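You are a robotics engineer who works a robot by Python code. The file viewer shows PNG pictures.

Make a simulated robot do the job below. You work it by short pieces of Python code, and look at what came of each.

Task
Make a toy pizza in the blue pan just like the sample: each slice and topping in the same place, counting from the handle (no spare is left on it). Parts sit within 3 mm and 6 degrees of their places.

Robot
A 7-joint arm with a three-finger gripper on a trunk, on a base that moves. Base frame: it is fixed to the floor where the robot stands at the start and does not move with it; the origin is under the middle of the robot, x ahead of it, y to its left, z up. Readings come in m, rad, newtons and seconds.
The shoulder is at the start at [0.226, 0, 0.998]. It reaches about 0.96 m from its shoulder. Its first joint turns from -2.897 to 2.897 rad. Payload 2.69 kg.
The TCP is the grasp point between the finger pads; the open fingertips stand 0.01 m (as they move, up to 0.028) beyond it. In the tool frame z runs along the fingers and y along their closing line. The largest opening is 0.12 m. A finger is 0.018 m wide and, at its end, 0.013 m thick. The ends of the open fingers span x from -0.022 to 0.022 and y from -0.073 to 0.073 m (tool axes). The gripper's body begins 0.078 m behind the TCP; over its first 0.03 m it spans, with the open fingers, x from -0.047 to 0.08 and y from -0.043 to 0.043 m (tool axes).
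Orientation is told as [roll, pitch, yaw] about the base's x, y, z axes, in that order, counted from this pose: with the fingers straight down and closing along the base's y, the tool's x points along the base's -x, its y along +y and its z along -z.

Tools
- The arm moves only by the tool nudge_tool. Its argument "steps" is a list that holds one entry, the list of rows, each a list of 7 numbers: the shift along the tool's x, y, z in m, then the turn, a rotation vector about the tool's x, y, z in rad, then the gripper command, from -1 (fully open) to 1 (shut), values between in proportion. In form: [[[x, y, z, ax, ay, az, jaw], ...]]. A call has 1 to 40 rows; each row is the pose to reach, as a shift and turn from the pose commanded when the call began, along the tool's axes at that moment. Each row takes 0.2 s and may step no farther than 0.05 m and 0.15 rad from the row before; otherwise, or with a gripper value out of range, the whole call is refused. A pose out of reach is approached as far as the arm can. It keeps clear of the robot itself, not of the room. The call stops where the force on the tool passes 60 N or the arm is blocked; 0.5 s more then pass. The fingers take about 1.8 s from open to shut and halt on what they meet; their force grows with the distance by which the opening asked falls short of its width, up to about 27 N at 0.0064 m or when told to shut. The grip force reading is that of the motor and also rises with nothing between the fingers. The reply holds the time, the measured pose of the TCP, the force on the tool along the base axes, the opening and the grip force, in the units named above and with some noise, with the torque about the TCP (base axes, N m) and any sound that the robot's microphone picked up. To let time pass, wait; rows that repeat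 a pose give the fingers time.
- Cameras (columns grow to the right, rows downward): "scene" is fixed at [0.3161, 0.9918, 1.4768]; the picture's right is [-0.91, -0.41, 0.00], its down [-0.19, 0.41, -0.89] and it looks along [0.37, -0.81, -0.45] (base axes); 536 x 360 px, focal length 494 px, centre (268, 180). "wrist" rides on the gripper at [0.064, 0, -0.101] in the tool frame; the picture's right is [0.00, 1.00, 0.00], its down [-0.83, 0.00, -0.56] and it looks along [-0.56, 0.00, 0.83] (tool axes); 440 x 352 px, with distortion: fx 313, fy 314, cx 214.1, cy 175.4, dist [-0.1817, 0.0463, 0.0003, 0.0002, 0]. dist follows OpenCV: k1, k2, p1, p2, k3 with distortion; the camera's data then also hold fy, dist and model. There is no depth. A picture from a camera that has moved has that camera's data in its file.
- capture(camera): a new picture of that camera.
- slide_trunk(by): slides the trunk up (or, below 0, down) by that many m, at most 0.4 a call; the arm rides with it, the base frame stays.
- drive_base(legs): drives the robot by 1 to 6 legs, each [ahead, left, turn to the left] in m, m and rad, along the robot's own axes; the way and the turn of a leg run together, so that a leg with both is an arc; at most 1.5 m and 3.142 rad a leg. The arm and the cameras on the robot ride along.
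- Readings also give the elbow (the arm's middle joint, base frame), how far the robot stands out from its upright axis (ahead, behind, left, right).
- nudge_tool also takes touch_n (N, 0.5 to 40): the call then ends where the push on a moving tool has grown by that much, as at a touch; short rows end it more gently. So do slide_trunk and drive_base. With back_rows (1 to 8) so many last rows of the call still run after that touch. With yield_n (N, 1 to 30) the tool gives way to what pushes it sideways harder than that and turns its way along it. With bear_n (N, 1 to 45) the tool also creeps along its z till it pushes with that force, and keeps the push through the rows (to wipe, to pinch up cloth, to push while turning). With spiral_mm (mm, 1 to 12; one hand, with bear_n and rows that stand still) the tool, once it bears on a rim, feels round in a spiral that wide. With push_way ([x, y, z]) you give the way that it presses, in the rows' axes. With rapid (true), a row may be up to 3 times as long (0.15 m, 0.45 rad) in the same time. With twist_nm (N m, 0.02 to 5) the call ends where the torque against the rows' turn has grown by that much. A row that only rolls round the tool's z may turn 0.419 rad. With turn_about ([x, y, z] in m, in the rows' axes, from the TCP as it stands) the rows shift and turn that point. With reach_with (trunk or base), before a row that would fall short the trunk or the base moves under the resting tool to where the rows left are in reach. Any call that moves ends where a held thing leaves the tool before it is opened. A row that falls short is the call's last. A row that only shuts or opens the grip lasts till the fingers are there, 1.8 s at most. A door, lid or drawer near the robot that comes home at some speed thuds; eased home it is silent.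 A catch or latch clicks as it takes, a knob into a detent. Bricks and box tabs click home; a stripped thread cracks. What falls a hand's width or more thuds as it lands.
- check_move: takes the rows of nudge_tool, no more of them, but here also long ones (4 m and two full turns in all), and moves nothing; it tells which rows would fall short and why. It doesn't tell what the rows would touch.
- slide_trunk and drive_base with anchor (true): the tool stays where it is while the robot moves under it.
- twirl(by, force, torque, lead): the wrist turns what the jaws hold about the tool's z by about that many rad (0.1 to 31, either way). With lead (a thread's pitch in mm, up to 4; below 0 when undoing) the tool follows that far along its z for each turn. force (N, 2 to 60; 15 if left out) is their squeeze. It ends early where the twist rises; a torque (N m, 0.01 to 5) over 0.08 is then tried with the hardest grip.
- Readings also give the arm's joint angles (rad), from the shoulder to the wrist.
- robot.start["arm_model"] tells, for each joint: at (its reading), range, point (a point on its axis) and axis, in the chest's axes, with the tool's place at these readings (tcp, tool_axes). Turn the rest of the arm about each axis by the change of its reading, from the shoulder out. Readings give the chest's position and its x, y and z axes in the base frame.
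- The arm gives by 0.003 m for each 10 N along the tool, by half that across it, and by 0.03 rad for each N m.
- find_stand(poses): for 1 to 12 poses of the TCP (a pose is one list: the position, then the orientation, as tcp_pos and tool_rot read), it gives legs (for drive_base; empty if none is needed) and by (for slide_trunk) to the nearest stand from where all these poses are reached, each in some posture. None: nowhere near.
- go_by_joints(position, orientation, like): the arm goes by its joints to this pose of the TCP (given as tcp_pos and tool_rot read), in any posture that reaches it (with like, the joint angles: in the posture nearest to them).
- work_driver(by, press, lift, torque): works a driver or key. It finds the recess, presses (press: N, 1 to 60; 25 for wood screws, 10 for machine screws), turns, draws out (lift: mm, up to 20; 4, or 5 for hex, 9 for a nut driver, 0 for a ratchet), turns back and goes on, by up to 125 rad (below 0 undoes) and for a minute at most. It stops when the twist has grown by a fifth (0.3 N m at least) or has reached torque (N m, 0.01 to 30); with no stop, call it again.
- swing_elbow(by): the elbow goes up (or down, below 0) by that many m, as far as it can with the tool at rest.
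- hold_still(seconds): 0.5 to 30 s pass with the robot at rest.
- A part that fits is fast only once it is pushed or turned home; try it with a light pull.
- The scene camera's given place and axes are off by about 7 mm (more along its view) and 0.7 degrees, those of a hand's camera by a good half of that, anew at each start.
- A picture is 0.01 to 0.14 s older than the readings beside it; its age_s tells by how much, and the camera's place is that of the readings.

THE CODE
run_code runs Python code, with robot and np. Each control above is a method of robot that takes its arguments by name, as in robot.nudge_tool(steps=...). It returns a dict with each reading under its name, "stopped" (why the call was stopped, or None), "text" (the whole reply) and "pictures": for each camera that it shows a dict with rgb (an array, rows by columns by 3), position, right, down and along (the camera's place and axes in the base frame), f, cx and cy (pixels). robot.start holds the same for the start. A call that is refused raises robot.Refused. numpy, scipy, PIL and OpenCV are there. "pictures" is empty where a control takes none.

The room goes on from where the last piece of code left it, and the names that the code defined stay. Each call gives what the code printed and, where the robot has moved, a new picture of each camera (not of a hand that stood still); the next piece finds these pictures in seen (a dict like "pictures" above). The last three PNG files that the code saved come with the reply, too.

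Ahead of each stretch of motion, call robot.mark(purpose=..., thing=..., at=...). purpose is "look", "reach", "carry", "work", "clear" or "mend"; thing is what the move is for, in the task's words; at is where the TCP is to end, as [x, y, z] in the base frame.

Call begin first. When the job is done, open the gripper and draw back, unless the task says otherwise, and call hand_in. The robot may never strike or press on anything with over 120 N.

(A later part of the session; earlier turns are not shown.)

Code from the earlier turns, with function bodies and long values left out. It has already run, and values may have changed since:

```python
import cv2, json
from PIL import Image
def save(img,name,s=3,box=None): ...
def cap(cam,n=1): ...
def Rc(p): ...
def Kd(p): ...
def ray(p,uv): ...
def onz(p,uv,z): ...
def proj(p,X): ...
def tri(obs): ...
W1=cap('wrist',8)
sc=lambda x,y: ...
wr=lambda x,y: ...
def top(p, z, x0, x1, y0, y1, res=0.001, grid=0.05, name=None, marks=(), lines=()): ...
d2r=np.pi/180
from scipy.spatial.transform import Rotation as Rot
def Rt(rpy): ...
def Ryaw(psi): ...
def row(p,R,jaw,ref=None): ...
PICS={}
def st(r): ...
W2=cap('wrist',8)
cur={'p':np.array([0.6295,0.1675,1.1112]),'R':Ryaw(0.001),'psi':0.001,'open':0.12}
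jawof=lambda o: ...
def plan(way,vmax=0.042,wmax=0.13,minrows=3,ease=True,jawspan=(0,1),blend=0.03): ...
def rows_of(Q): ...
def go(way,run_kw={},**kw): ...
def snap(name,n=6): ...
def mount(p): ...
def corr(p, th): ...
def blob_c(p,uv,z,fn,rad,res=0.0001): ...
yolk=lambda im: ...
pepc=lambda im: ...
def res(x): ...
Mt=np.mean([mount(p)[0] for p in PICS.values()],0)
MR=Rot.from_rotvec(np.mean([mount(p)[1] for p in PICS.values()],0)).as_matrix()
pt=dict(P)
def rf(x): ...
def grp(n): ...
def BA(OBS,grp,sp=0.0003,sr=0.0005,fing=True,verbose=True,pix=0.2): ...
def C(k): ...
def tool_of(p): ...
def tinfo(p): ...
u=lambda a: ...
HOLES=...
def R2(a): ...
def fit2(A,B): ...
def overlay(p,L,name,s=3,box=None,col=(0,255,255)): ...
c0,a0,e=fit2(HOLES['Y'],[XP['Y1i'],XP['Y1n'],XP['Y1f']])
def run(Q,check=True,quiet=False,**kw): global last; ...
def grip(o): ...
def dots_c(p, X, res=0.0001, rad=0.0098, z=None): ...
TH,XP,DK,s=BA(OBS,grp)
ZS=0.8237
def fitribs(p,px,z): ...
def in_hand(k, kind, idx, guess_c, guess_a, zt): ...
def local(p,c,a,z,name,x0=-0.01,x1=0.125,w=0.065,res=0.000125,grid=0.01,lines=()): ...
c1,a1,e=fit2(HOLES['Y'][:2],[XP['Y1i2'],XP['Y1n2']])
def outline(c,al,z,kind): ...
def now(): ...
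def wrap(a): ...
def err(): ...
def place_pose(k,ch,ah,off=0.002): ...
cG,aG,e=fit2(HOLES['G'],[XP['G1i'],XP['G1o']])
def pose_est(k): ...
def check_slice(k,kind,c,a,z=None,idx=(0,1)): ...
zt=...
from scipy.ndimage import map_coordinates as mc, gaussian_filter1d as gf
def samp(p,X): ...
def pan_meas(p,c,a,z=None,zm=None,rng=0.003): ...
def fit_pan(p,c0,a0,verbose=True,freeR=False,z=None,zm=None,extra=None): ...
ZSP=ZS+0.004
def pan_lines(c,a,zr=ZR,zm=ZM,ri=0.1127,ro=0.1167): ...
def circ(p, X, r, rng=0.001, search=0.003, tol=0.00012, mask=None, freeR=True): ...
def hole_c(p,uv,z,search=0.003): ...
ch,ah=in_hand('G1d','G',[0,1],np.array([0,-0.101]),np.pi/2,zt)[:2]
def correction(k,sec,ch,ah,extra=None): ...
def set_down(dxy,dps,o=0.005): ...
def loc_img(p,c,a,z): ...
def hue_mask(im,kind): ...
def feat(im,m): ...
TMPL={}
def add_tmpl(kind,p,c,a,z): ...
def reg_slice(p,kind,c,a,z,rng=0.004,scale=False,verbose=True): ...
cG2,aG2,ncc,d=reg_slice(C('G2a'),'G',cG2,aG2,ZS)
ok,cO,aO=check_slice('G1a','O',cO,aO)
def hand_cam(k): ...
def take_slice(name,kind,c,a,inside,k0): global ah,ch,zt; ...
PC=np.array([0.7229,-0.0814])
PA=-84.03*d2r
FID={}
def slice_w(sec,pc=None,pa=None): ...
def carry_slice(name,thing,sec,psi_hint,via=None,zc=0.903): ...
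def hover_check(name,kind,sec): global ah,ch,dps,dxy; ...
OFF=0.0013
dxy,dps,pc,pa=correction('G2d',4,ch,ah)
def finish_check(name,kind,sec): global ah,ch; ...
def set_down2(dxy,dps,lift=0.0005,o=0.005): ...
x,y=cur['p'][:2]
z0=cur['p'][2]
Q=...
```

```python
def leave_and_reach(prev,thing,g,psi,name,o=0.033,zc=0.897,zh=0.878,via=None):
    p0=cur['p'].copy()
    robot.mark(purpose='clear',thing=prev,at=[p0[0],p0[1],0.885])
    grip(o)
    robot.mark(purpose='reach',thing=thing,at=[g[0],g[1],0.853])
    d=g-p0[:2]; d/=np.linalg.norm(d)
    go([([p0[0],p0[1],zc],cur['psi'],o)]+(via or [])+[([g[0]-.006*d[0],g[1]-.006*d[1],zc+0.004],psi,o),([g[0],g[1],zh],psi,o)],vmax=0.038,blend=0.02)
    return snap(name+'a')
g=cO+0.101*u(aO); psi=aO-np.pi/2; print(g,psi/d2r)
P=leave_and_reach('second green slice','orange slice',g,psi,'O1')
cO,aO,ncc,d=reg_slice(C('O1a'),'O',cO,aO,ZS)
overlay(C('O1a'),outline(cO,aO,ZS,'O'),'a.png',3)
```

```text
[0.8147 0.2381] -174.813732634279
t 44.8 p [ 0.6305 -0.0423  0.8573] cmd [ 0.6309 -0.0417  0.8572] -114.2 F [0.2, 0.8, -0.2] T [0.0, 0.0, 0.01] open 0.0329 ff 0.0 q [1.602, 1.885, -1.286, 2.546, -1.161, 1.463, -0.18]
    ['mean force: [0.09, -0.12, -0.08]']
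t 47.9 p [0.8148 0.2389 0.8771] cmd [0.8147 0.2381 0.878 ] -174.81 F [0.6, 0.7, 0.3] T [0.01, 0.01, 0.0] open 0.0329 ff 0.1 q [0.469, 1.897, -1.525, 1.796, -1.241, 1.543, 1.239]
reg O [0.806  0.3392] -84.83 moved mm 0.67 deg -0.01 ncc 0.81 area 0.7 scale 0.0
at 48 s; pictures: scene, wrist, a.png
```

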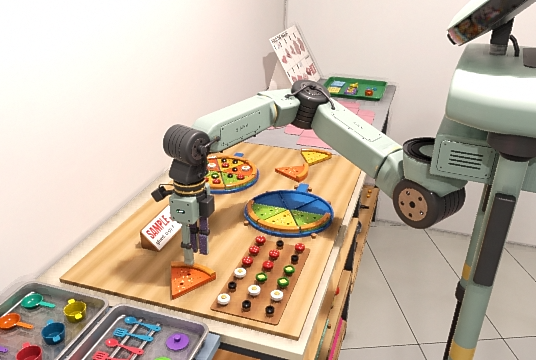

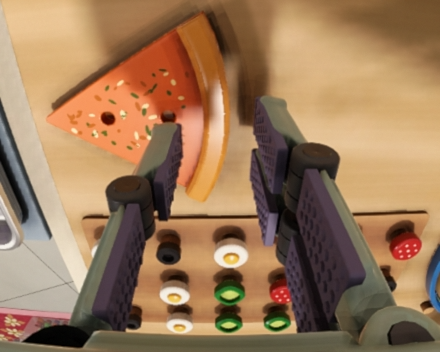

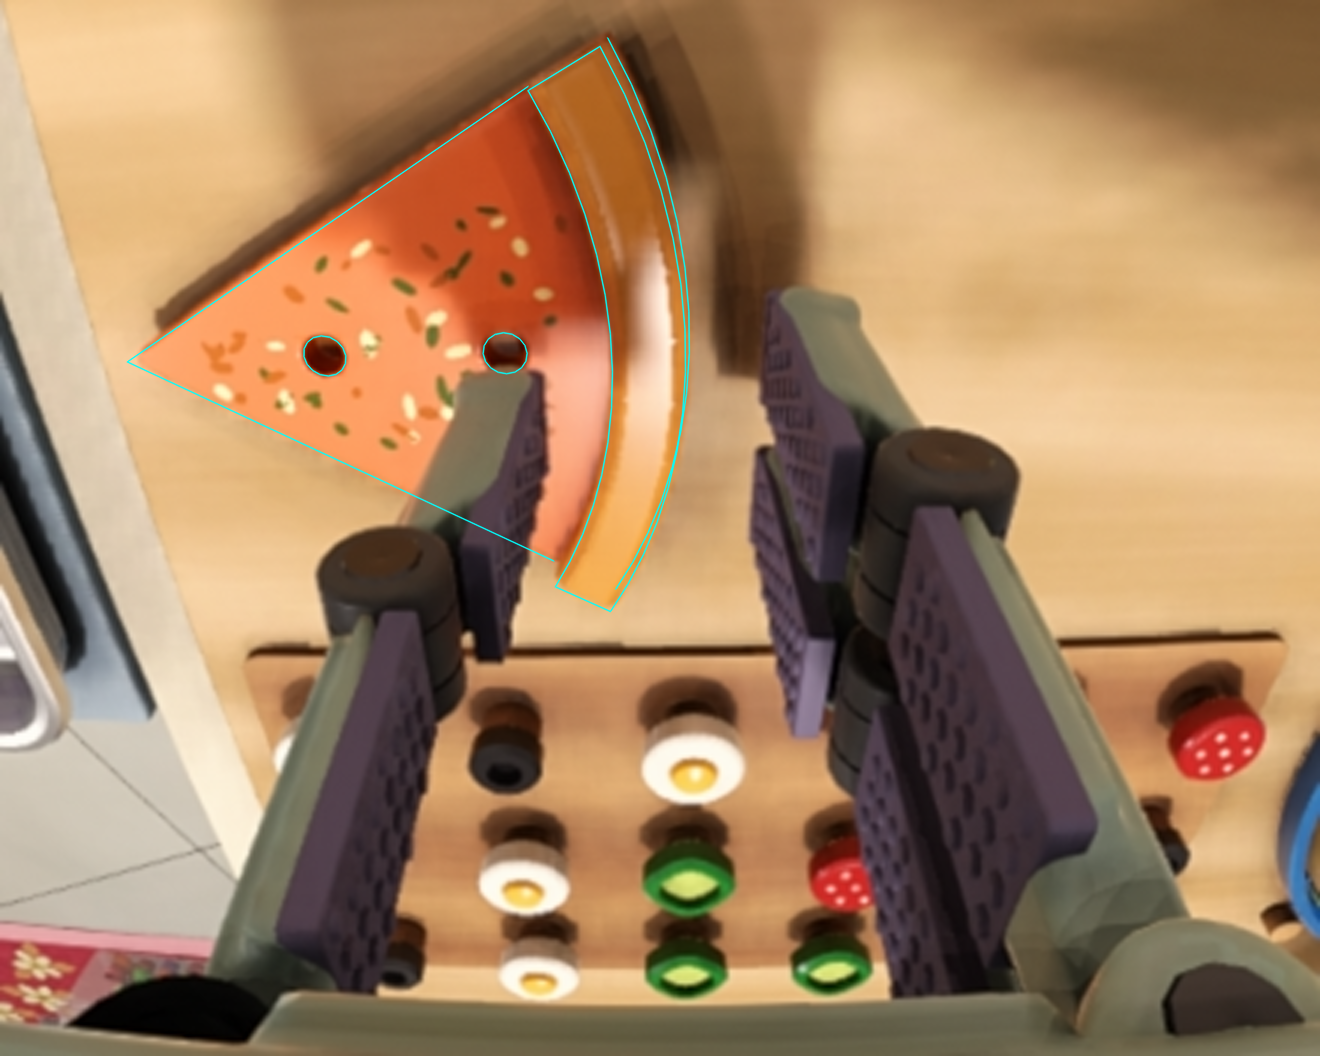

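```python
def carry_slice(name,thing,sec,psi_hint,via=None,zc=0.905,zh=0.8665):
    al=PA+sec*np.pi/3; psi=psi_hint+wrap(al-ah-psi_hint); t=PC+OFF*u(al)-R2(psi)@ch; print(t,psi/d2r)
    robot.mark(purpose='carry',thing=thing,at=[t[0],t[1],0.8565])
    p0=cur['p'].copy(); o=cur['open']; d=t-p0[:2]; d/=np.linalg.norm(d)
    way=[([p0[0]+.004*d[0],p0[1]+.004*d[1],zc],cur['psi'],o)]+(via or [])+[([t[0],t[1],zc],psi,o),([t[0],t[1],0.882],psi,o)]
    Q=plan(way,vmax=0.034,blend=0.016)
    Q=np.r_[Q[:-1],[[t[0],t[1],z,psi,o] for z in(0.879,0.874,0.870,zh)]]
    run(Q); snap(name+'d')
OFF=0.0017
if take_slice('O1','O',cO,aO,False,'O1a'):
    carry_slice('O1','orange slice',1,-114*d2r)
    hover_check('O1','O',1)
```

```text
approach corr [0.7 1.3] 0.04
t 48.9 p [0.8139 0.2395 0.8518] cmd [0.8154 0.2394 0.8527] -174.77 F [0.2, -1.2, -0.5] T [0.0, -0.02, 0.0] open 0.0329 ff 0.2 q [0.464, 1.869, -1.566, 1.813, -1.279, 1.506, 1.248]
reg O [0.805  0.3404] -84.78 moved mm 1.45 deg 0.05 ncc 0.78 area 0.68 scale 0.0
t 49.8 p [0.8138 0.2394 0.8518] cmd [0.8154 0.2394 0.8527] -174.77 F [-0.7, -0.4, -0.5] T [0.01, -0.02, 0.01] open 0.0141 ff 19.5 q [0.464, 1.869, -1.566, 1.813, -1.279, 1.506, 1.248]
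    ['mean force: [-0.13, 0.06, 0.22]']
reg O [-0.0004 -0.1008] 89.93 moved mm 0.39 deg -0.07 ncc 0.83 area 0.73 scale -0.0
zt -0.02857388244772041
[ 0.8164 -0.1234] -113.96096266571207
t 53.7 p [ 0.8153 -0.1241  0.8668] cmd [ 0.8164 -0.1234  0.8665] -113.96 F [0.1, -0.9, -1.0] T [-0.02, 0.0, -0.01] open 0.0141 ff 19.3 q [1.293, 1.754, -1.424, 1.908, -1.347, 1.646, -0.515]
reg O [-0.0005 -0.1009] 89.87 moved mm 0.05 deg -0.06 ncc 0.85 area 0.72 scale 0.0
pan [ 0.725 -0.084] -84.01 R 116.69 d mm [ 2.08 -2.6 ] ribs {5: (7, 0.0)} rim 12 0.22 extra []
correction mm [ 2.96 -0.72] deg 0.07
reg G [ 0.7261 -0.0832] 36.14 moved mm 0.8 deg 0.04 ncc 0.93 area 0.08 scale -0.0
   sector 2 in pan frame [-0.64  1.18] 120.14 stored [-0.13  1.75]
at 54 s; pictures: scene, wrist, a.png
```

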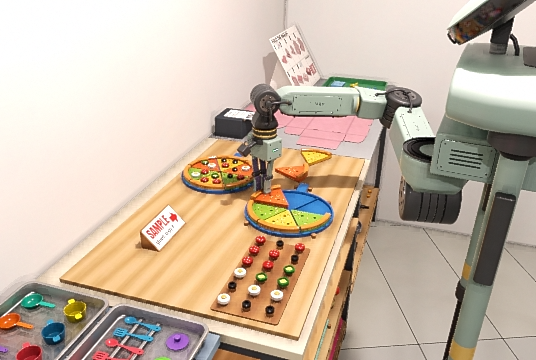

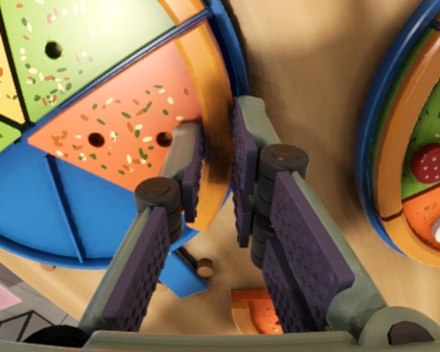

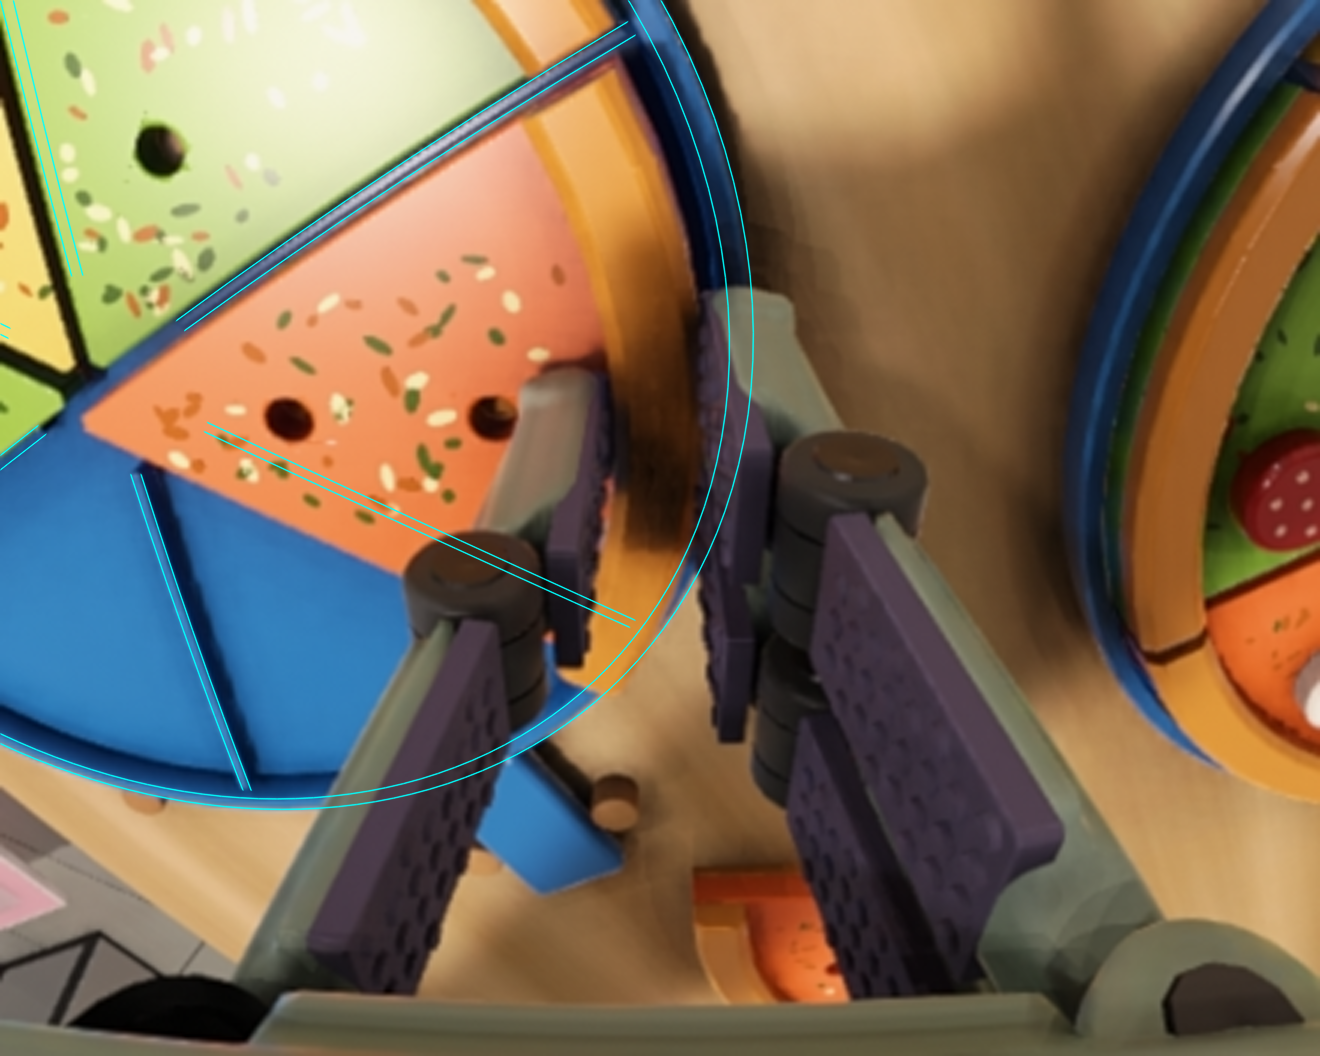

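```python
D=np.array([tool_of(p)[0]-p['tcp'] for p in PICS.values()]); print('cam - tcp reading: mean',D.mean(0)*1e3,'sd',D.std(0)*1e3)
Dl=np.array([Rt(p['rot']).T@(tool_of(p)[0]-p['tcp']) for p in PICS.values()]); print('tool frame mean',Dl.mean(0)*1e3)
Dr=np.array([Rot.from_matrix(Rt(p['rot']).T@tool_of(p)[1]).as_rotvec() for p in PICS.values()]); print('rot mean',Dr.mean(0)*1e3,'sd',Dr.std(0)*1e3)
for k,p in PICS.items(): print(k,np.round((tool_of(p)[0]-p['tcp'])*1e3,1),np.round(Rot.from_matrix(Rt(p['rot']).T@tool_of(p)[1]).as_rotvec()*1e3,1))
```

```text
cam - tcp reading: mean [ 0.0145 -0.4701  0.0533] sd [0.582  0.7758 0.6073]
tool frame mean [-0.2444 -0.1796 -0.0526]
rot mean [-0.2671  0.6944  0.0522] sd [0.9047 1.4102 1.2806]
W1 [0.1 0.1 0.2] [-0.1 -1.1  1.9]
W2 [-0.5  0.2  0.3] [-0.5  0.2 -0.7]
Y1a [ 0.5 -0.2 -0.6] [ 0.6  0.9 -1.2]
Y1b [-1.1 -0.8  0.5] [ 0.9  2.4 -0.4]
Y1c [ 0.9 -0.2  0.4] [-0.5 -0.6  0.5]
Y1d [-0.1 -0.8  0. ] [-1.4  0.   0.9]
Y1e [-0.1 -0.7  0.1] [-1.2  0.1  1. ]
Y1f [-0.4  1.5  1.1] [0.7 2.7 0.3]
Y1g [-0.7 -0.9 -1.3] [ 0.7 -0.9  0.6]
Y1h [-0.1  0.8  0.4] [-0.4  2.4 -2.5]
Y1i [ 0.7  0.4 -1. ] [-0.3  2.  -1.7]
G1a [-0.2 -1.2 -0.7] [-0.5  0.7  0.1]
G1b [ 0.9 -0.6 -0.7] [-0.7 -0.8  0.7]
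G1c [ 0.9 -0.6 -0.7] [-0.6 -1.   0.7]
G1d [ 0.8 -2.1  0. ] [-0.3 -1.5 -2.5]
G1e [-0.8 -1.6  0. ] [0.8 2.6 0.8]
G2a [ 0.9 -0.3  0.3] [ 1.2  1.6 -0.6]
G2b [-0.5 -0.4  0.2] [1.8 3.6 0.3]
G2c [-0.4 -0.8  0.4] [-1.7  1.8 -0.4]
G2d [-0.5 -0.9  0.5] [-1.9 -1.  -0. ]
G2e [-0.1 -0.5 -0.1] [-0.7  1.7 -0.4]
O1a [-0.4 -1.5  0.2] [-0.9  1.1  0. ]
O1b [0.2 0.2 1. ] [-0.2 -0.3  2.6]
O1c [0.2 0.2 0.9] [-0.1 -0.2  2.6]
O1d [ 0.3 -1.2 -0.4] [-1.3  1.  -1.3]
at 54 s; pictures: none, as the robot has not moved
```

```python
import time
def vis(p,X,m=10):
    c=(np.array(X)-p['position'])@Rc(p)
    if c[2]<=0 or np.hypot(c[0],c[1])>1.05*c[2]: return False
    uv=proj(p,X)[0]; return m<uv[0]<440-m and m<uv[1]<322
def not_finger(p,X,r):
    th=np.linspace(0,2*np.pi,24); P=np.array([np.r_[X[:2]+r*u(t),X[2]] for t in th]); uv=proj(p,P)
    if not((uv>1).all() and (uv[:,0]<438).all() and (uv[:,1]<330).all()): return False
    return not fmask(p['open'])[np.round(uv[:,1]).astype(int),np.round(uv[:,0]).astype(int)].any()
_FM={}
FP={0.014:([(172,125),(186,121),(204,123),(207,190),(200,224),(186,232),(165,300),(152,335),(75,335),(133,200),(133,182),(158,174)],[(231,97),(252,93),(267,98),(281,142),(310,146),(312,172),(400,305),(440,310),(440,352),(283,352),(250,262),(233,250),(229,160)]),
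    0.034:([(148,124),(162,120),(184,121),(184,160),(168,222),(154,238),(128,335),(62,335),(103,205),(101,182),(130,170)],[(255,95),(275,93),(290,98),(310,140),(342,146),(345,172),(405,305),(440,310),(440,352),(295,352),(272,258),(260,248),(248,170)]),
    0.12:([(0,190),(38,146),(78,138),(86,180),(36,256),(62,325),(0,352)],[(356,150),(368,114),(395,113),(440,165),(440,352),(355,352),(380,282),(342,200),(350,168)])}
def fmask(o):
    key=round(o,3)
    if key not in _FM:
        m=np.zeros((352,440),np.uint8)
        if o>0.08: polys=FP[0.12]
        else:
            sh=(o-0.014)/2*2400 if o<0.024 else (o-0.034)/2*2400; b=FP[0.014] if o<0.024 else FP[0.034]
            polys=([(x-sh,y) for x,y in b[0]],[(x+sh,y) for x,y in b[1]])
        for q in polys: cv2.fillPoly(m,[np.round(np.array(q)).astype(np.int32)],1)
        m[328:]=1; _FM[key]=cv2.dilate(m,np.ones((3,3)))>0
    return _FM[key]
W1['open']=W2['open']=0.12
im=np.hstack([PICS[k]['rgb']*np.where(fmask(PICS[k]['open'])[...,None],[1,.5,.5],1) for k in('W2','O1a','O1d')]).astype(np.uint8); Image.fromarray(im).save('a.png')
for k in PICS: DK.setdefault(k,np.zeros(6))
T0=time.time()
pegs={}
for i,(k,uv) in enumerate([('G2e',(175.3,66.5)),('G1e',(256,67.3)),('O1d',(205,268))]):
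    o=circ(C(k),onz(C(k),uv,0.818)[0],0.0058,search=0.002); print(k,o)
    pegs['w%d'%i]=o[0]
print(time.time()-T0)
```

```text
G2e (array([ 0.6254, -0.0046,  0.818 ]), array([174.2683,  67.2209]), np.float64(0.011046938332980868), np.float64(0.8472222222222222))
G1e (array([0.8015, 0.0131, 0.818 ]), array([255.4951,  69.5734]), np.float64(0.011732088279068622), np.float64(0.7916666666666666))
O1d (array([ 0.7593, -0.2315,  0.818 ]), array([204.2843, 271.2149]), np.float64(0.01202864383693576), np.float64(0.7222222222222222))
0.24556446075439453
at 54 s; pictures: a.png
```

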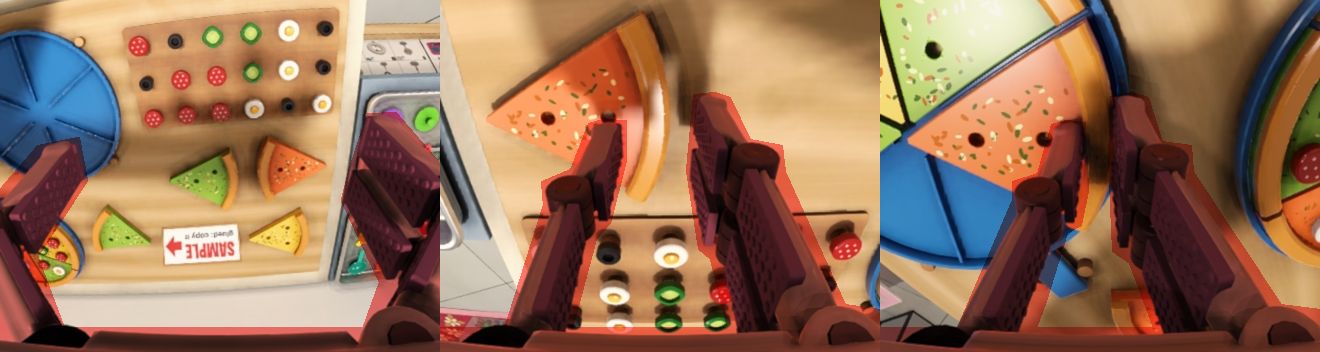

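```python
order=list(PICS)
def between(a,b): 
    o=list(PICS); return o[o.index(a):(o.index(b)+1 if b else None)]
def avg_pose(p):
    # camera from the mean of both pose readings
    if 'pos0' not in p:
        p['pos0']=p['position'].copy(); p['R0']=Rc(p); t,R=tool_of(p); Rr=Rt(p['rot'])
        R=Rr@Rot.from_rotvec(0.5*Rot.from_matrix(Rr.T@R).as_rotvec()).as_matrix(); t=0.5*(t+p['tcp'])
        p['position']=t+R@Mt; p['right'],p['down'],p['along']=(R@MR).T
for p in PICS.values(): avg_pose(p)
_snap=snap
def snap(name,n=6):
    p=_snap(name,n); avg_pose(p); DK[name]=np.zeros(6); return p
def pose_est(k): return tool_of(PICS[k])[0]
for k in PICS: DK[k]=np.zeros(6)
FE={}  # name: (group, X, kind, pictures)
for n in('r00','r11','r12','r20','r21','r22'): FE[n]=('r',XP[n],'dots',order)
for i,h in enumerate(HOLES['Y']):
    FE['Ya%d'%i]=('slice',np.r_[c0+R2(a0)@h,ZS],'hole',['W1','W2','Y1a'])
    FE['Yb%d'%i]=('slice',np.r_[c1+R2(a1)@h,ZS],'hole',['Y1b','Y1c','Y1d'])
    _,c,a=slice_w(3); FE['P3_%d'%i]=('pan',np.r_[c+R2(a)@h,ZSP],'hole',between('G1a',None))
for i in(0,1):
    FE['Ga%d'%i]=('slice',np.r_[cG+R2(aG)@HOLES['G'][i],ZS],'hole',between('W1','G1b'))
    FE['Gb%d'%i]=('slice',np.r_[cG2+R2(aG2)@HOLES['G'][i],ZS],'hole',between('W1','G2b'))
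    FE['Oa%d'%i]=('slice',np.r_[cO+R2(aO)@HOLES['O'][i],ZS],'hole',between('W1','O1b'))
    _,c,a=slice_w(2); FE['P2_%d'%i]=('pan',np.r_[c+R2(a)@HOLES['G'][i],ZSP],'hole',between('G2a',None))
def collect(FE,keys=None):
    for n,(g,X,kind,ks) in FE.items():
        O=OB2.setdefault(n,{})
        for k in ks:
            if k in O or (keys is not None and k not in keys) or k in('Y1e','G1c','G2c','O1c'): continue
            p=C(k); p['open']=PICS[k]['open']
            if not vis(p,X) or not not_finger(p,X,0.008 if kind=='dots' else 0.0045): continue
            if kind=='dots':
                o=dots_c(p,X)
                if o[4]>17 and abs(o[3]-6.8)<0.35: O[k]=o[1]
            else:
                if np.linalg.norm(X-p['position'])>0.35: o=blob_c(p,proj(p,X)[0],X[2],lambda im:np.clip((np.median(im.max(2))-im.max(2))/np.median(im.max(2))-0.2,0,0.25),0.0065); o=(o[0],o[1],0.0078,1)
                else: o=circ(p,X,0.0039,search=0.0035)
                if o[3]>0.72 and abs(o[2]-0.0078)<0.0005: O[k]=o[1]
OB2={}; collect(FE)
for n,o in OB2.items(): print(n,list(o))
grp2=lambda n:FE[n][0]
TH2,XP2,DK2,s=BA(OB2,grp2,sp=0.00035,sr=0.0007,pix=0.2)
q=corr(pt,TH2); print(q['position'],q['right'],q['along'])
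```

```text
r00 ['W1', 'W2']
r11 ['W1', 'W2', 'Y1f']
r12 ['W1', 'W2']
r20 ['W1', 'W2', 'Y1g', 'Y1h', 'O1a', 'O1b']
r21 ['W1', 'W2', 'Y1f', 'Y1g', 'Y1h', 'Y1i']
r22 ['W1', 'W2']
Ya0 ['W1', 'W2', 'Y1a']
Yb0 ['Y1b', 'Y1c', 'Y1d']
P3_0 ['G1d', 'G1e', 'G2d', 'G2e']
Ya1 ['W1', 'W2', 'Y1a']
Yb1 ['Y1b', 'Y1c', 'Y1d']
P3_1 ['G2d', 'G2e']
Ya2 ['W1', 'W2', 'Y1a']
Yb2 []
P3_2 ['G1d', 'G1e']
Ga0 ['W1', 'W2', 'G1a', 'G1b']
Gb0 ['W1', 'W2']
Oa0 ['W1', 'W2', 'G1a', 'O1a', 'O1b']
P2_0 ['O1d']
Ga1 ['W1', 'W2', 'G1a', 'G1b']
Gb1 ['W1', 'W2']
Oa1 ['W1', 'W2', 'G1a', 'G1b']
P2_1 []
th [-0.0024 -0.0021  0.0006 -0.0008 -0.0022 -0.0032] 
sd [0.001  0.001  0.0009 0.0002 0.0004 0.0007] tip 0.027569616396366868 0.0006820396885523984
{'pan': np.float64(0.8252), 'r': np.float64(0.832), 'slice': np.float64(0.8229)} [0.0011 0.0008 0.0008]
chi 0.4182125542421632
G1a [ 0.25  0.2   0.36  0.28 -0.25 -0.47]
G1b [-0.14 -0.   -0.06 -0.06  0.26 -0.11]
G1d [-0.05  0.15  0.02  0.19  0.05  0.11]
G1e [ 0.02 -0.17 -0.04 -0.24  0.01 -0.12]
G2d [ 0.13  0.28  0.12  0.37 -0.1  -0.32]
G2e [-0.07 -0.27 -0.14 -0.38  0.03  0.33]
O1a [-0.22 -0.09 -0.37 -0.1   0.42  0.16]
O1b [ 0.14  0.06  0.45 -0.01 -0.44 -0.25]
W1 [ 0.13  0.55 -0.32  0.38  0.16  0.24]
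W2 [-0.27 -0.46  0.12 -0.2  -0.01 -0.09]
Y1a [ 0.1   0.06  0.04  0.09 -0.12 -0.02]
Y1b [-0.12  0.14 -0.05  0.26  0.11  0.04]
Y1c [-0.05  0.05 -0.03  0.02  0.06  0.08]
Y1d [ 0.17 -0.14  0.02 -0.24 -0.27 -0.08]
Y1f [ 0.14 -0.07 -0.15 -0.1  -0.25  0.04]
Y1g [ 0.06 -0.41 -0.01 -0.51 -0.09  0.24]
Y1h [-0.14  0.09  0.05  0.17  0.22 -0.02]
Y1i [-0.   -0.15  0.01 -0.16  0.01  0.11]
[ 0.0689 -0.0014 -0.1035] [0.0026 1.     0.0017] [-0.5582  0.0001  0.8297]
at 54 s; pictures: none, as the robot has not moved
```

```python
TH=TH2; 
for k in PICS: DK[k]=DK2.get(k,np.zeros(6))
for zr in(0.818,0.8195,0.821):
    print('ZR',zr)
    for k in('Y1f','Y1g','Y1h','Y1i','G1d','G1e','G2d','G2e','O1d'):
        pc,pa=PC,PA
        cam=C(k)['position']; pc=cam[:2]+(np.array([0.7232,-0.0825])-cam[:2])*(cam[2]-zr)/(cam[2]-0.8205)
        pc,pa=fit_pan(C(k),pc,PA,z=zr,zm=zr+0.0011,freeR=True,verbose=False); print('  ',k,pc,round(pa/d2r,2))
```

```text
ZR 0.818
   Y1f [ 0.724  -0.0836] -84.1
   Y1g [ 0.7245 -0.0837] -84.12
   Y1h [ 0.7246 -0.0842] -84.17
   Y1i [ 0.7247 -0.0845] -84.03
   G1d [ 0.7224 -0.0845] -84.11
   G1e [ 0.7224 -0.0846] -84.08
   G2d [ 0.7233 -0.0847] -84.16
   G2e [ 0.7233 -0.084 ] -84.0
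   O1d [ 0.7217 -0.0831] -84.07
ZR 0.8195
   Y1f [ 0.7232 -0.0828] -84.11
   Y1g [ 0.7232 -0.0828] -84.12
   Y1h [ 0.7234 -0.0833] -84.11
   Y1i [ 0.7233 -0.0835] -84.02
   G1d [ 0.7228 -0.0834] -84.09
   G1e [ 0.7231 -0.0837] -84.07
   G2d [ 0.7226 -0.0837] -84.15
   G2e [ 0.7226 -0.0828] -83.99
   O1d [ 0.7227 -0.0834] -84.09
ZR 0.821
   Y1f [ 0.7225 -0.0819] -84.1
   Y1g [ 0.7223 -0.0819] -84.13
   Y1h [ 0.7225 -0.0824] -84.09
   Y1i [ 0.7224 -0.0825] -84.0
   G1d [ 0.7231 -0.0823] -84.05
   G1e [ 0.7235 -0.0825] -84.02
   G2d [ 0.722  -0.0826] -84.14
   G2e [ 0.7215 -0.0831] -84.09
   O1d [ 0.7237 -0.0835] -84.04
at 54 s; pictures: none, as the robot has not moved
```

```python
ZR=0.8195; ZM=0.8206; ZS=0.8229; ZSP=ZS+0.004; PC=np.array([0.7230,-0.0833]); PA=-84.08*d2r
for k in('Y1f','Y1h','G1d','G2d','O1d'): fit_pan(C(k),PC,PA,freeR=True)
for a,b in(('Ya0','Ya1'),('Ya0','Ya2'),('Ya1','Ya2'),('Yb0','Yb1'),('Ga0','Ga1'),('Gb0','Gb1'),('Oa0','Oa1')): print(a,b,round(np.linalg.norm(XP2[a]-XP2[b])*1e3,2))
print({k:np.linalg.norm(v[0]-v[1]) for k,v in HOLES.items()})
c1,a1,e=fit2(HOLES['Y'][:2],[XP2['Yb0'],XP2['Yb1']]); cG,aG,e=fit2(HOLES['G'],[XP2['Ga0'],XP2['Ga1']]); cO,aO,e=fit2(HOLES['O'],[XP2['Oa0'],XP2['Oa1']])
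im=[local(C(k),c,a,ZS,None,res=0.0002) for k,c,a in(('Y1c',c1,a1),('G1a',cG,aG),('O1a',cO,aO))]
Image.fromarray(np.hstack(im)).save('a.png')
```

```text
pan [ 0.7232 -0.0828] -84.11 R 117.69 d mm [0.25 0.52] ribs {0: (2, 0.09), 1: (6, -0.05), 3: (7, 0.02), 4: (3, -0.11), 5: (1, -0.02)} rim 13 0.01 extra []
pan [ 0.7233 -0.0833] -84.13 R 117.71 d mm [ 0.3  -0.03] ribs {1: (7, -0.03), 4: (1, -0.19)} rim 4 0.02 extra []
pan [ 0.7228 -0.0834] -84.12 R 117.74 d mm [-0.2  -0.09] ribs {0: (7, -0.0), 5: (1, -0.01)} rim 7 0.03 extra []
pan [ 0.7226 -0.0837] -84.17 R 117.69 d mm [-0.37 -0.38] ribs {0: (1, -0.01), 5: (3, -0.01)} rim 2 0.0 extra []
pan [ 0.7226 -0.0837] -84.13 R 117.96 d mm [-0.4  -0.36] ribs {5: (7, -0.01)} rim 6 0.07 extra []
Ya0 Ya1 39.09
Ya0 Ya2 39.01
Ya1 Ya2 38.06
Yb0 Yb1 38.81
Ga0 Ga1 32.63
Gb0 Gb1 32.55
Oa0 Oa1 33.96
{'Y': np.float64(0.03850194800266604), 'O': np.float64(0.033499999999999995), 'G': np.float64(0.032481995012622)}
at 54 s; pictures: none, as the robot has not moved
```

```python
RRIM=0.1177; RO,RI=0.1103,0.0955
HOLES['Y']=np.array([[0.0388,0],[0.0728,0.0190],[0.0728,-0.0190]]); HOLES['G']=np.array([[0.0464,0],[0.0744,0.0169]]); HOLES['O']=np.array([[0.0428,0],[0.0767,0]])
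TMPL.clear()
c0,a0,e=fit2(HOLES['Y'],[XP2['Ya%d'%i] for i in range(3)]); c1,a1,e=fit2(HOLES['Y'][:2],[XP2['Yb0'],XP2['Yb1']]); cG,aG,e=fit2(HOLES['G'],[XP2['Ga0'],XP2['Ga1']]); cO,aO,e=fit2(HOLES['O'],[XP2['Oa0'],XP2['Oa1']])
add_tmpl('Y',C('Y1a'),c0,a0,ZS); add_tmpl('G',C('G1a'),cG,aG,ZS); add_tmpl('O',C('G1a'),cO,aO,ZS); add_tmpl('O',C('O1a'),cO,aO,ZS)
c,a,_,_=reg_slice(C('G2a'),'G',cG2,aG2,ZS); add_tmpl('G',C('G2a'),c,a,ZS)
im=[local(C(k),c,a,ZS,None,res=0.00025) for k,c,a in(('Y1c',c1,a1),('G1a',cG,aG),('O1a',cO,aO))]
Image.fromarray(np.hstack(im)).save('b.png')
def pan_lines(c,a,ri=0.1137,ro=0.1177):
    L=[np.array([np.r_[c+r*u(a+np.pi/6+k*np.pi/3)+s*0.0011*u(a+np.pi/6+k*np.pi/3+np.pi/2),ZR] for r in np.linspace(0.020,0.112,8)]) for k in range(6) for s in(-1,1)]
    L+=[np.array([np.r_[c+r*u(t),ZM] for t in np.linspace(0,2*np.pi,145)]) for r in(ri,ro)]
    return L
for sec,kind,k in((3,'Y','G1d'),(3,'Y','G1e'),(3,'Y','G2d'),(3,'Y','G2e'),(2,'G','O1d')):
    pc,pa=fit_pan(C(k),PC,PA,verbose=False); _,c,a=slice_w(sec,pc,pa); c,a,ncc,d=reg_slice(C(k),kind,c,a,ZSP); FID[sec]=(kind,R2(-pa)@(c-pc),wrap(a-pa)); print('  ',k,np.round(FID[sec][1]*1e3,2),FID[sec][2]/d2r)
zt=ZS-0.5*(pose_est('O1b')[2]+pose_est('O1c')[2]); print(zt)
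hover_check('O1','O',1); print(tinfo(PICS['O1d']),cur['p'])
```

```text
reg G [0.9758 0.0552] -111.1 moved mm 0.62 deg -0.11 ncc 0.87 area 0.43 scale 0.0
reg Y [ 0.7236 -0.0822] 96.01 moved mm 0.98 deg 0.04 ncc 0.96 area 0.58 scale -0.0
   G1d [-1.25  0.87] -179.86785781141262
reg Y [ 0.7238 -0.0821] -263.92 moved mm 0.83 deg 0.03 ncc 0.96 area 0.54 scale -0.0
   G1e [-2.    0.55] -179.83443616787414
reg Y [ 0.7225 -0.0822] -263.98 moved mm 0.75 deg 0.02 ncc 0.95 area 0.64 scale -0.0
   G2d [-1.45  0.06] -179.81297842213314
reg Y [ 0.7225 -0.0822] -264.03 moved mm 0.83 deg -0.24 ncc 0.98 area 0.63 scale -0.0
   G2e [-1.72  0.61] 179.94581499299252
reg G [ 0.7249 -0.0822] 36.23 moved mm 2.19 deg 0.23 ncc 0.92 area 0.08 scale 0.0
   O1d [-1.89  2.85] 120.3391355888249
-0.029373882447720434
reg O [-0.0002 -0.1019] 89.85 moved mm 1.06 deg -0.02 ncc 0.86 area 0.78 scale -0.0
pan [ 0.7223 -0.0843] -84.11 R 117.72 d mm [-0.75 -1.05] ribs {5: (7, -0.01)} rim 12 0.1 extra []
correction mm [ 1.36 -1.93] deg 0.02
reg G [ 0.7248 -0.0821] 36.04 moved mm 0.13 deg -0.19 ncc 0.93 area 0.08 scale 0.0
   sector 2 in pan frame [-1.94  2.8 ] 120.15 stored [-1.89  2.85]
(array([ 0.8154, -0.1247,  0.8666]), array([  -0.0762,   -0.028 , -113.982 ])) [ 0.8164 -0.1234  0.8665]
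at 54 s; pictures: b.png, a.png
```

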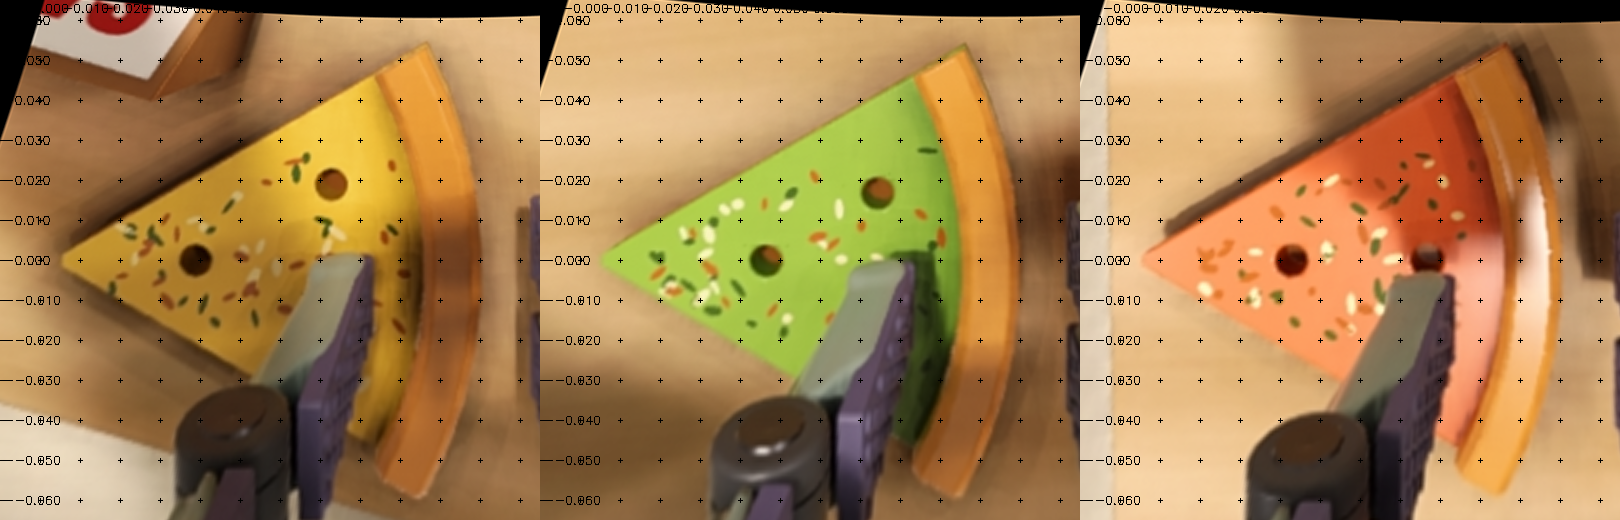

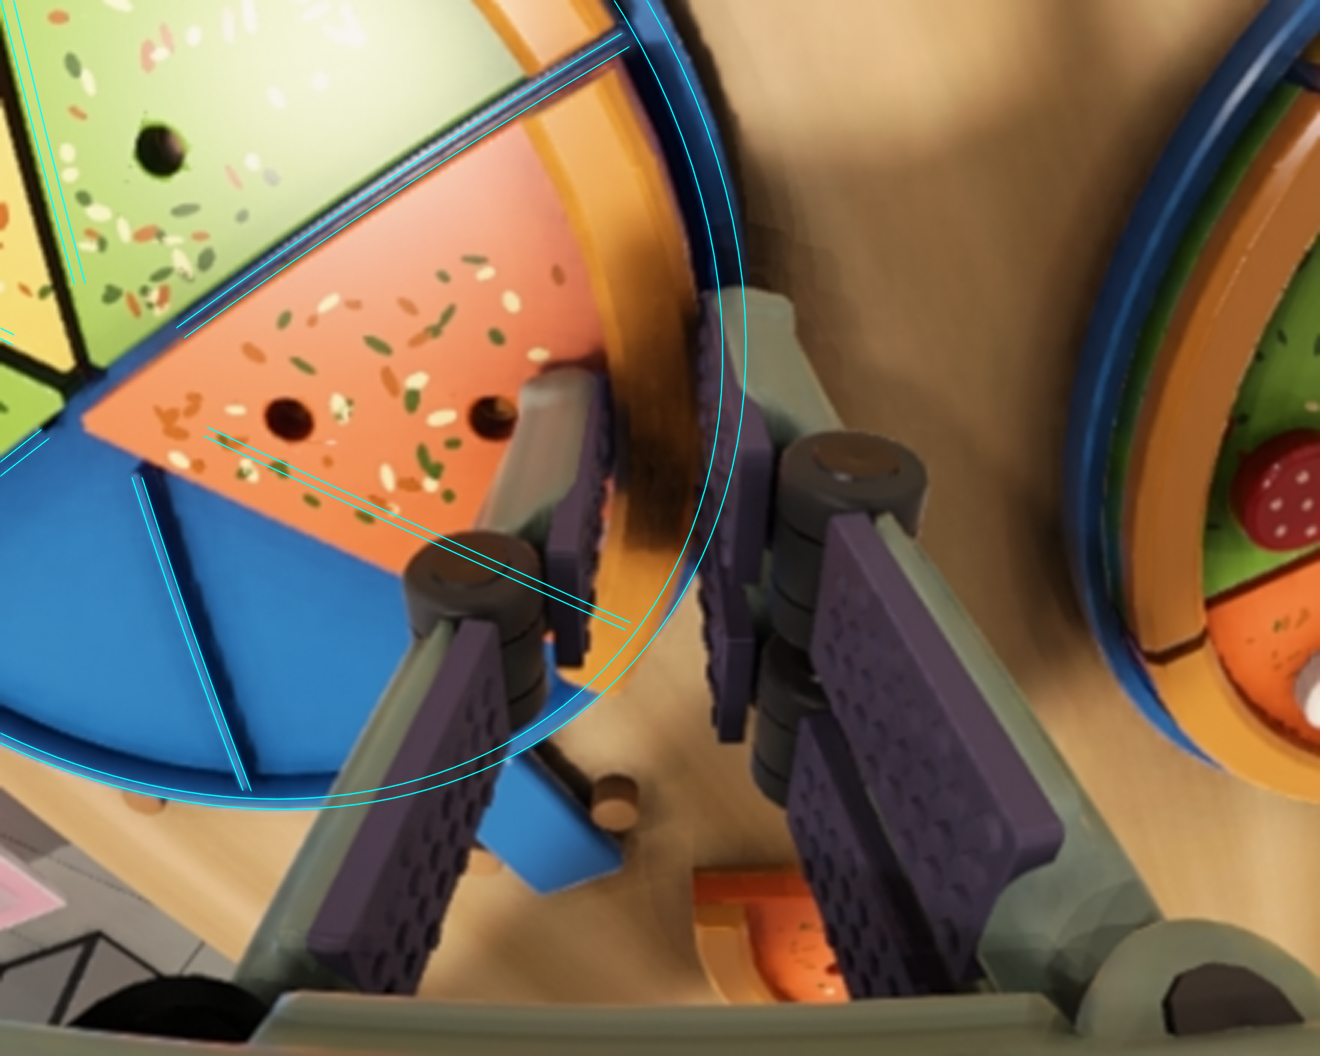

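```python
def pan_meas(p,c,a,z=None,zm=None,rng=0.003):
    z=z or ZR; zm=zm or ZM; off=np.arange(-0.006,0.00601,0.00005); M=[]; Rm=[]; fm=fmask(p['open'])
    def free(X):
        uv=np.round(proj(p,X.reshape(-1,3))).astype(int); return ~fm[np.clip(uv[:,1],0,351),np.clip(uv[:,0],0,439)].reshape(X.shape[:-1])
    for k in range(6):
        d=u(a+np.pi/6+k*np.pi/3); n=np.array([-d[1],d[0]])
        for r0 in np.arange(0.023,0.10,0.012):
            rs=np.linspace(r0,r0+0.012,20); X=np.zeros((20,len(off),3)); X[...,:2]=c+rs[:,None,None]*d+off[None,:,None]*n; X[...,2]=z
            v,ok=samp(p,X); ok&=free(X); good=ok[:,np.abs(off)<0.0035].all(1)
            if good.sum()<10: continue
            v=v[good].mean(0); blue=(v[:,2]>v[:,0]*1.15+3)&(v[:,2]>v[:,1]*1.05)
            pr=np.log(np.maximum(v[:,1],3)); g=np.gradient(gf(pr,3)); h=22
            sc=np.minimum(g[:-2*h],-g[2*h:])+0.25*(g[:-2*h]-g[2*h:]); sc[np.abs(off[h:-h])>rng]=-9
            allb=np.convolve(blue,np.ones(2*h+1),'valid')>2*h; sc[~allb]=-9
            i=np.argmax(sc)
            if sc[i]>0.003 and min(g[i],-g[i+2*h])>0.0005 and sc[max(i-1,0)]>-9 and sc[min(i+1,len(sc)-1)]>-9: M.append((k,c+rs[good].mean()*d+off[h+i]*n))
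    for t in np.arange(0,2*np.pi,3*d2r):
        d=u(t); over=(p['position'][:2]-c)@d-RRIM
        if over>0.003: continue
        ts=t+np.linspace(-1,1,7)*d2r; X=np.zeros((7,len(off),3)); X[...,:2]=c+(RRIM+off)[None,:,None]*np.c_[np.cos(ts),np.sin(ts)][:,None,:]; X[...,2]=zm
        v,ok=samp(p,X)
        if not(ok&free(X))[:,np.abs(off)<0.003].all(): continue
        v=v.mean(0); s=v[:,0]-v[:,2]; j=np.argmax(np.gradient(gf(s,4))*(np.abs(off)<rng+0.001))
        vi=v[max(j-30,0)]; vo=v[min(j+30,len(off)-1)]
        if vi[2]>1.4*vi[0]+5 and vi[1]>vi[0]*1.15 and vo[0]>vo[2]*1.15 and vo[2]>0.3*vo[0] and vo[0]>vo[1]: Rm.append(c+(RRIM+off[j])*d)
    return M,np.array(Rm).reshape(-1,2)
for k in('Y1f','Y1g','Y1h','Y1i','G1d','G1e','G2d','G2e','O1d'): fit_pan(C(k),PC,PA)
OFF=0.0018
hover_check('O1','O',1)
```

```text
pan [ 0.7232 -0.0828] -84.11 R 118.06 d mm [0.23 0.54] ribs {0: (2, 0.07), 1: (6, -0.06), 3: (7, 0.02), 4: (3, -0.08), 5: (1, 0.0)} rim 20 0.09 extra []
pan [ 0.7232 -0.0828] -84.12 R 118.28 d mm [0.18 0.46] ribs {1: (7, -0.05), 3: (6, 0.01), 4: (2, -0.11)} rim 18 0.12 extra []
pan [ 0.7233 -0.0834] -84.08 R 118.71 d mm [ 0.28 -0.09] ribs {1: (7, -0.02), 3: (7, 0.02), 4: (1, -0.25)} rim 17 0.09 extra []
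pan [ 0.7234 -0.0834] -84.08 R 118.71 d mm [ 0.4  -0.13] ribs {1: (7, -0.02), 3: (7, 0.01)} rim 18 0.1 extra []
pan [ 0.7229 -0.0836] -84.12 R 118.46 d mm [-0.08 -0.25] ribs {0: (7, 0.01), 5: (1, -0.19)} rim 13 0.22 extra []
pan [ 0.7233 -0.0839] -84.1 R 118.18 d mm [ 0.29 -0.63] ribs {0: (7, -0.01)} rim 16 0.37 extra []
pan [ 0.7221 -0.0841] -83.76 R 118.22 d mm [-0.88 -0.79] ribs {0: (1, 0.43), 3: (7, 0.07), 5: (2, 0.11)} rim 8 0.19 extra []
pan [ 0.722  -0.0844] -84.02 R 118.66 d mm [-1.01 -1.13] ribs {3: (1, -0.02), 5: (3, 0.05)} rim 10 0.29 extra []
pan [ 0.7226 -0.0837] -84.14 R 118.52 d mm [-0.42 -0.44] ribs {5: (7, -0.01)} rim 18 0.23 extra []
reg O [-0.0002 -0.1019] 89.85 moved mm 0.0 deg 0.0 ncc 0.86 area 0.78 scale -0.0
pan [ 0.7226 -0.0837] -84.14 R 118.52 d mm [-0.42 -0.44] ribs {5: (7, -0.01)} rim 18 0.23 extra []
correction mm [ 1.76 -1.42] deg -0.0
reg G [ 0.7248 -0.082 ] 35.64 moved mm 0.87 deg -0.56 ncc 0.9 area 0.08 scale -0.0
   sector 2 in pan frame [-1.52  2.36] 119.78 stored [-1.89  2.85]
at 54 s; pictures: a.png
```

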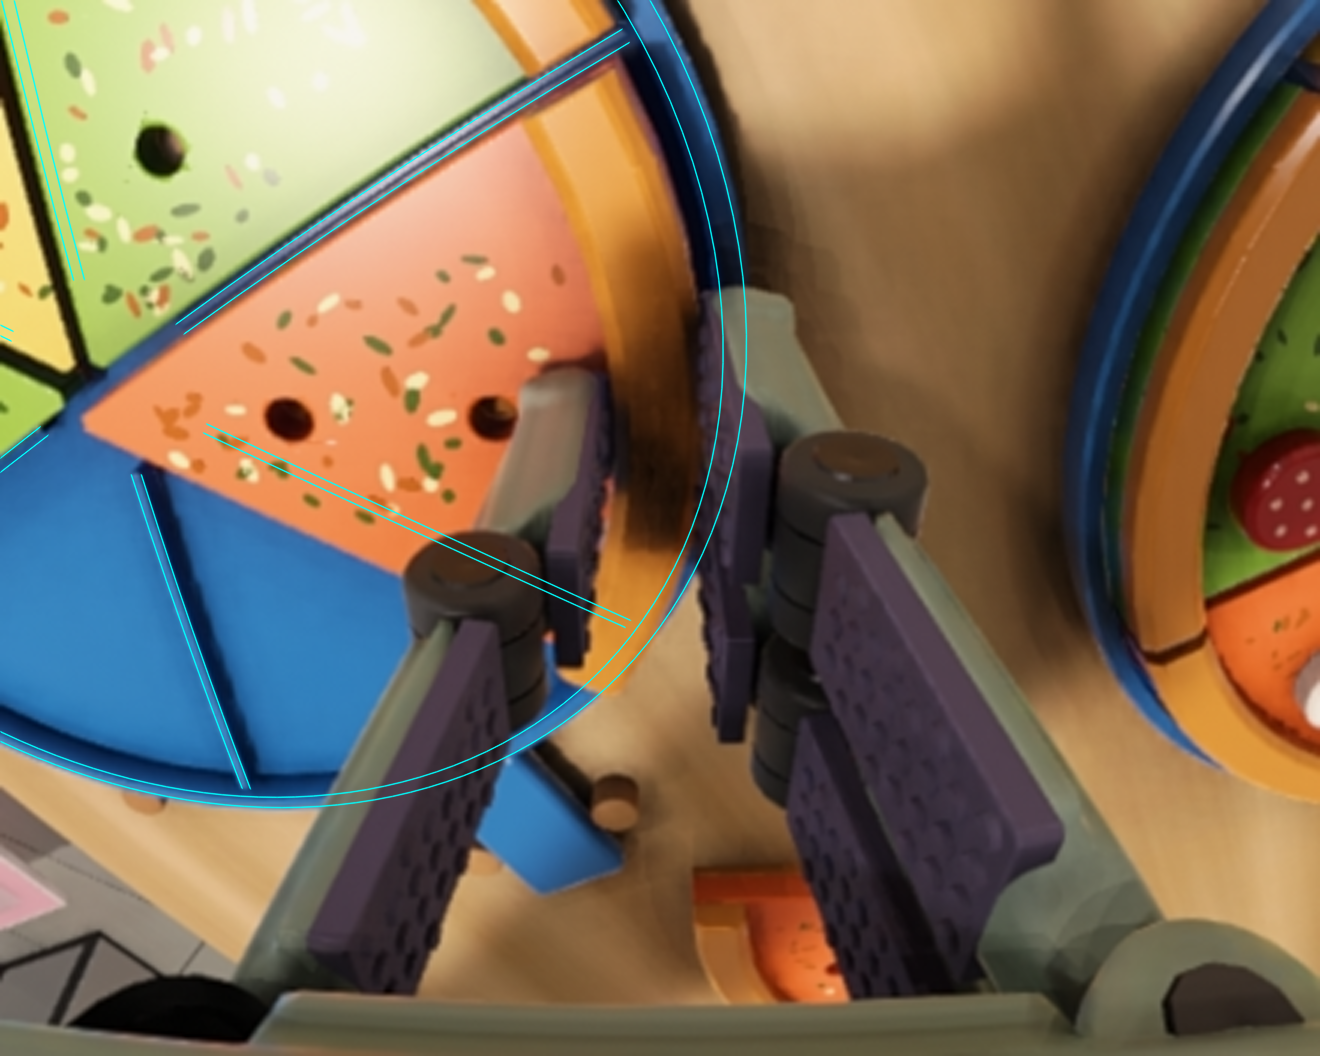

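```python
RRIM=0.1187
def pan_lines(c,a,ri=0.1145,ro=0.1187):
    L=[np.array([np.r_[c+r*u(a+np.pi/6+k*np.pi/3)+s*0.0011*u(a+np.pi/6+k*np.pi/3+np.pi/2),ZR] for r in np.linspace(0.020,0.112,8)]) for k in range(6) for s in(-1,1)]
    L+=[np.array([np.r_[c+r*u(t),ZM] for t in np.linspace(0,2*np.pi,145)]) for r in(ri,ro)]
    return L
dxy,dps,pc,pa=correction('O1d',1,ch,ah)
def set_down3(dxy,dps,o=0.005):
    x,y=cur['p'][:2]; z0=cur['p'][2]
    Q=[[x+dxy[0]*.6,y+dxy[1]*.6,z0-0.0008,cur['psi']+dps*.6,o]]+[[x+dxy[0],y+dxy[1],z,cur['psi']+dps,o] for z in np.arange(z0-0.002,0.851,-0.0017)]
    return run(Q,touch_n=3)
r=set_down3(dxy*0.9,dps); print(finish_check('O1','O',1))
```

```text
pan [ 0.7226 -0.0835] -84.08 R 118.71 d mm [-0.41 -0.24] ribs {5: (7, 0.01)} rim 19 0.21 extra []
correction mm [ 1.81 -1.12] deg 0.06
t 55.9 p [ 0.8179 -0.1249  0.8564] cmd [ 0.8181 -0.1244  0.8564] -113.91 F [0.1, 0.2, 0.8] T [-0.01, -0.05, 0.03] open 0.0141 ff 20.3 q [1.288, 1.742, -1.443, 1.908, -1.367, 1.634, -0.515]
    ["stopped in row 8: the force on the tool changed by as much as was asked; the commanded pose now lies on the row's line, as far along as the tool got"]
z 0.8564076009162896 expected 0.8562738824477204
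reg O [-0.0002 -0.1019] 89.84 moved mm 0.01 deg -0.0 ncc 0.87 area 0.72 scale -0.0
pan [ 0.7218 -0.0842] -84.03 R 118.75 d mm [-1.19 -0.86] ribs {5: (7, 0.03)} rim 19 0.3 extra []
correction mm [-1.04 -1.34] deg 0.11
('O', array([-0.0005,  0.0028]), np.float64(1.0453272815146093))
True
at 56 s; pictures: scene, wrist, a.png
```

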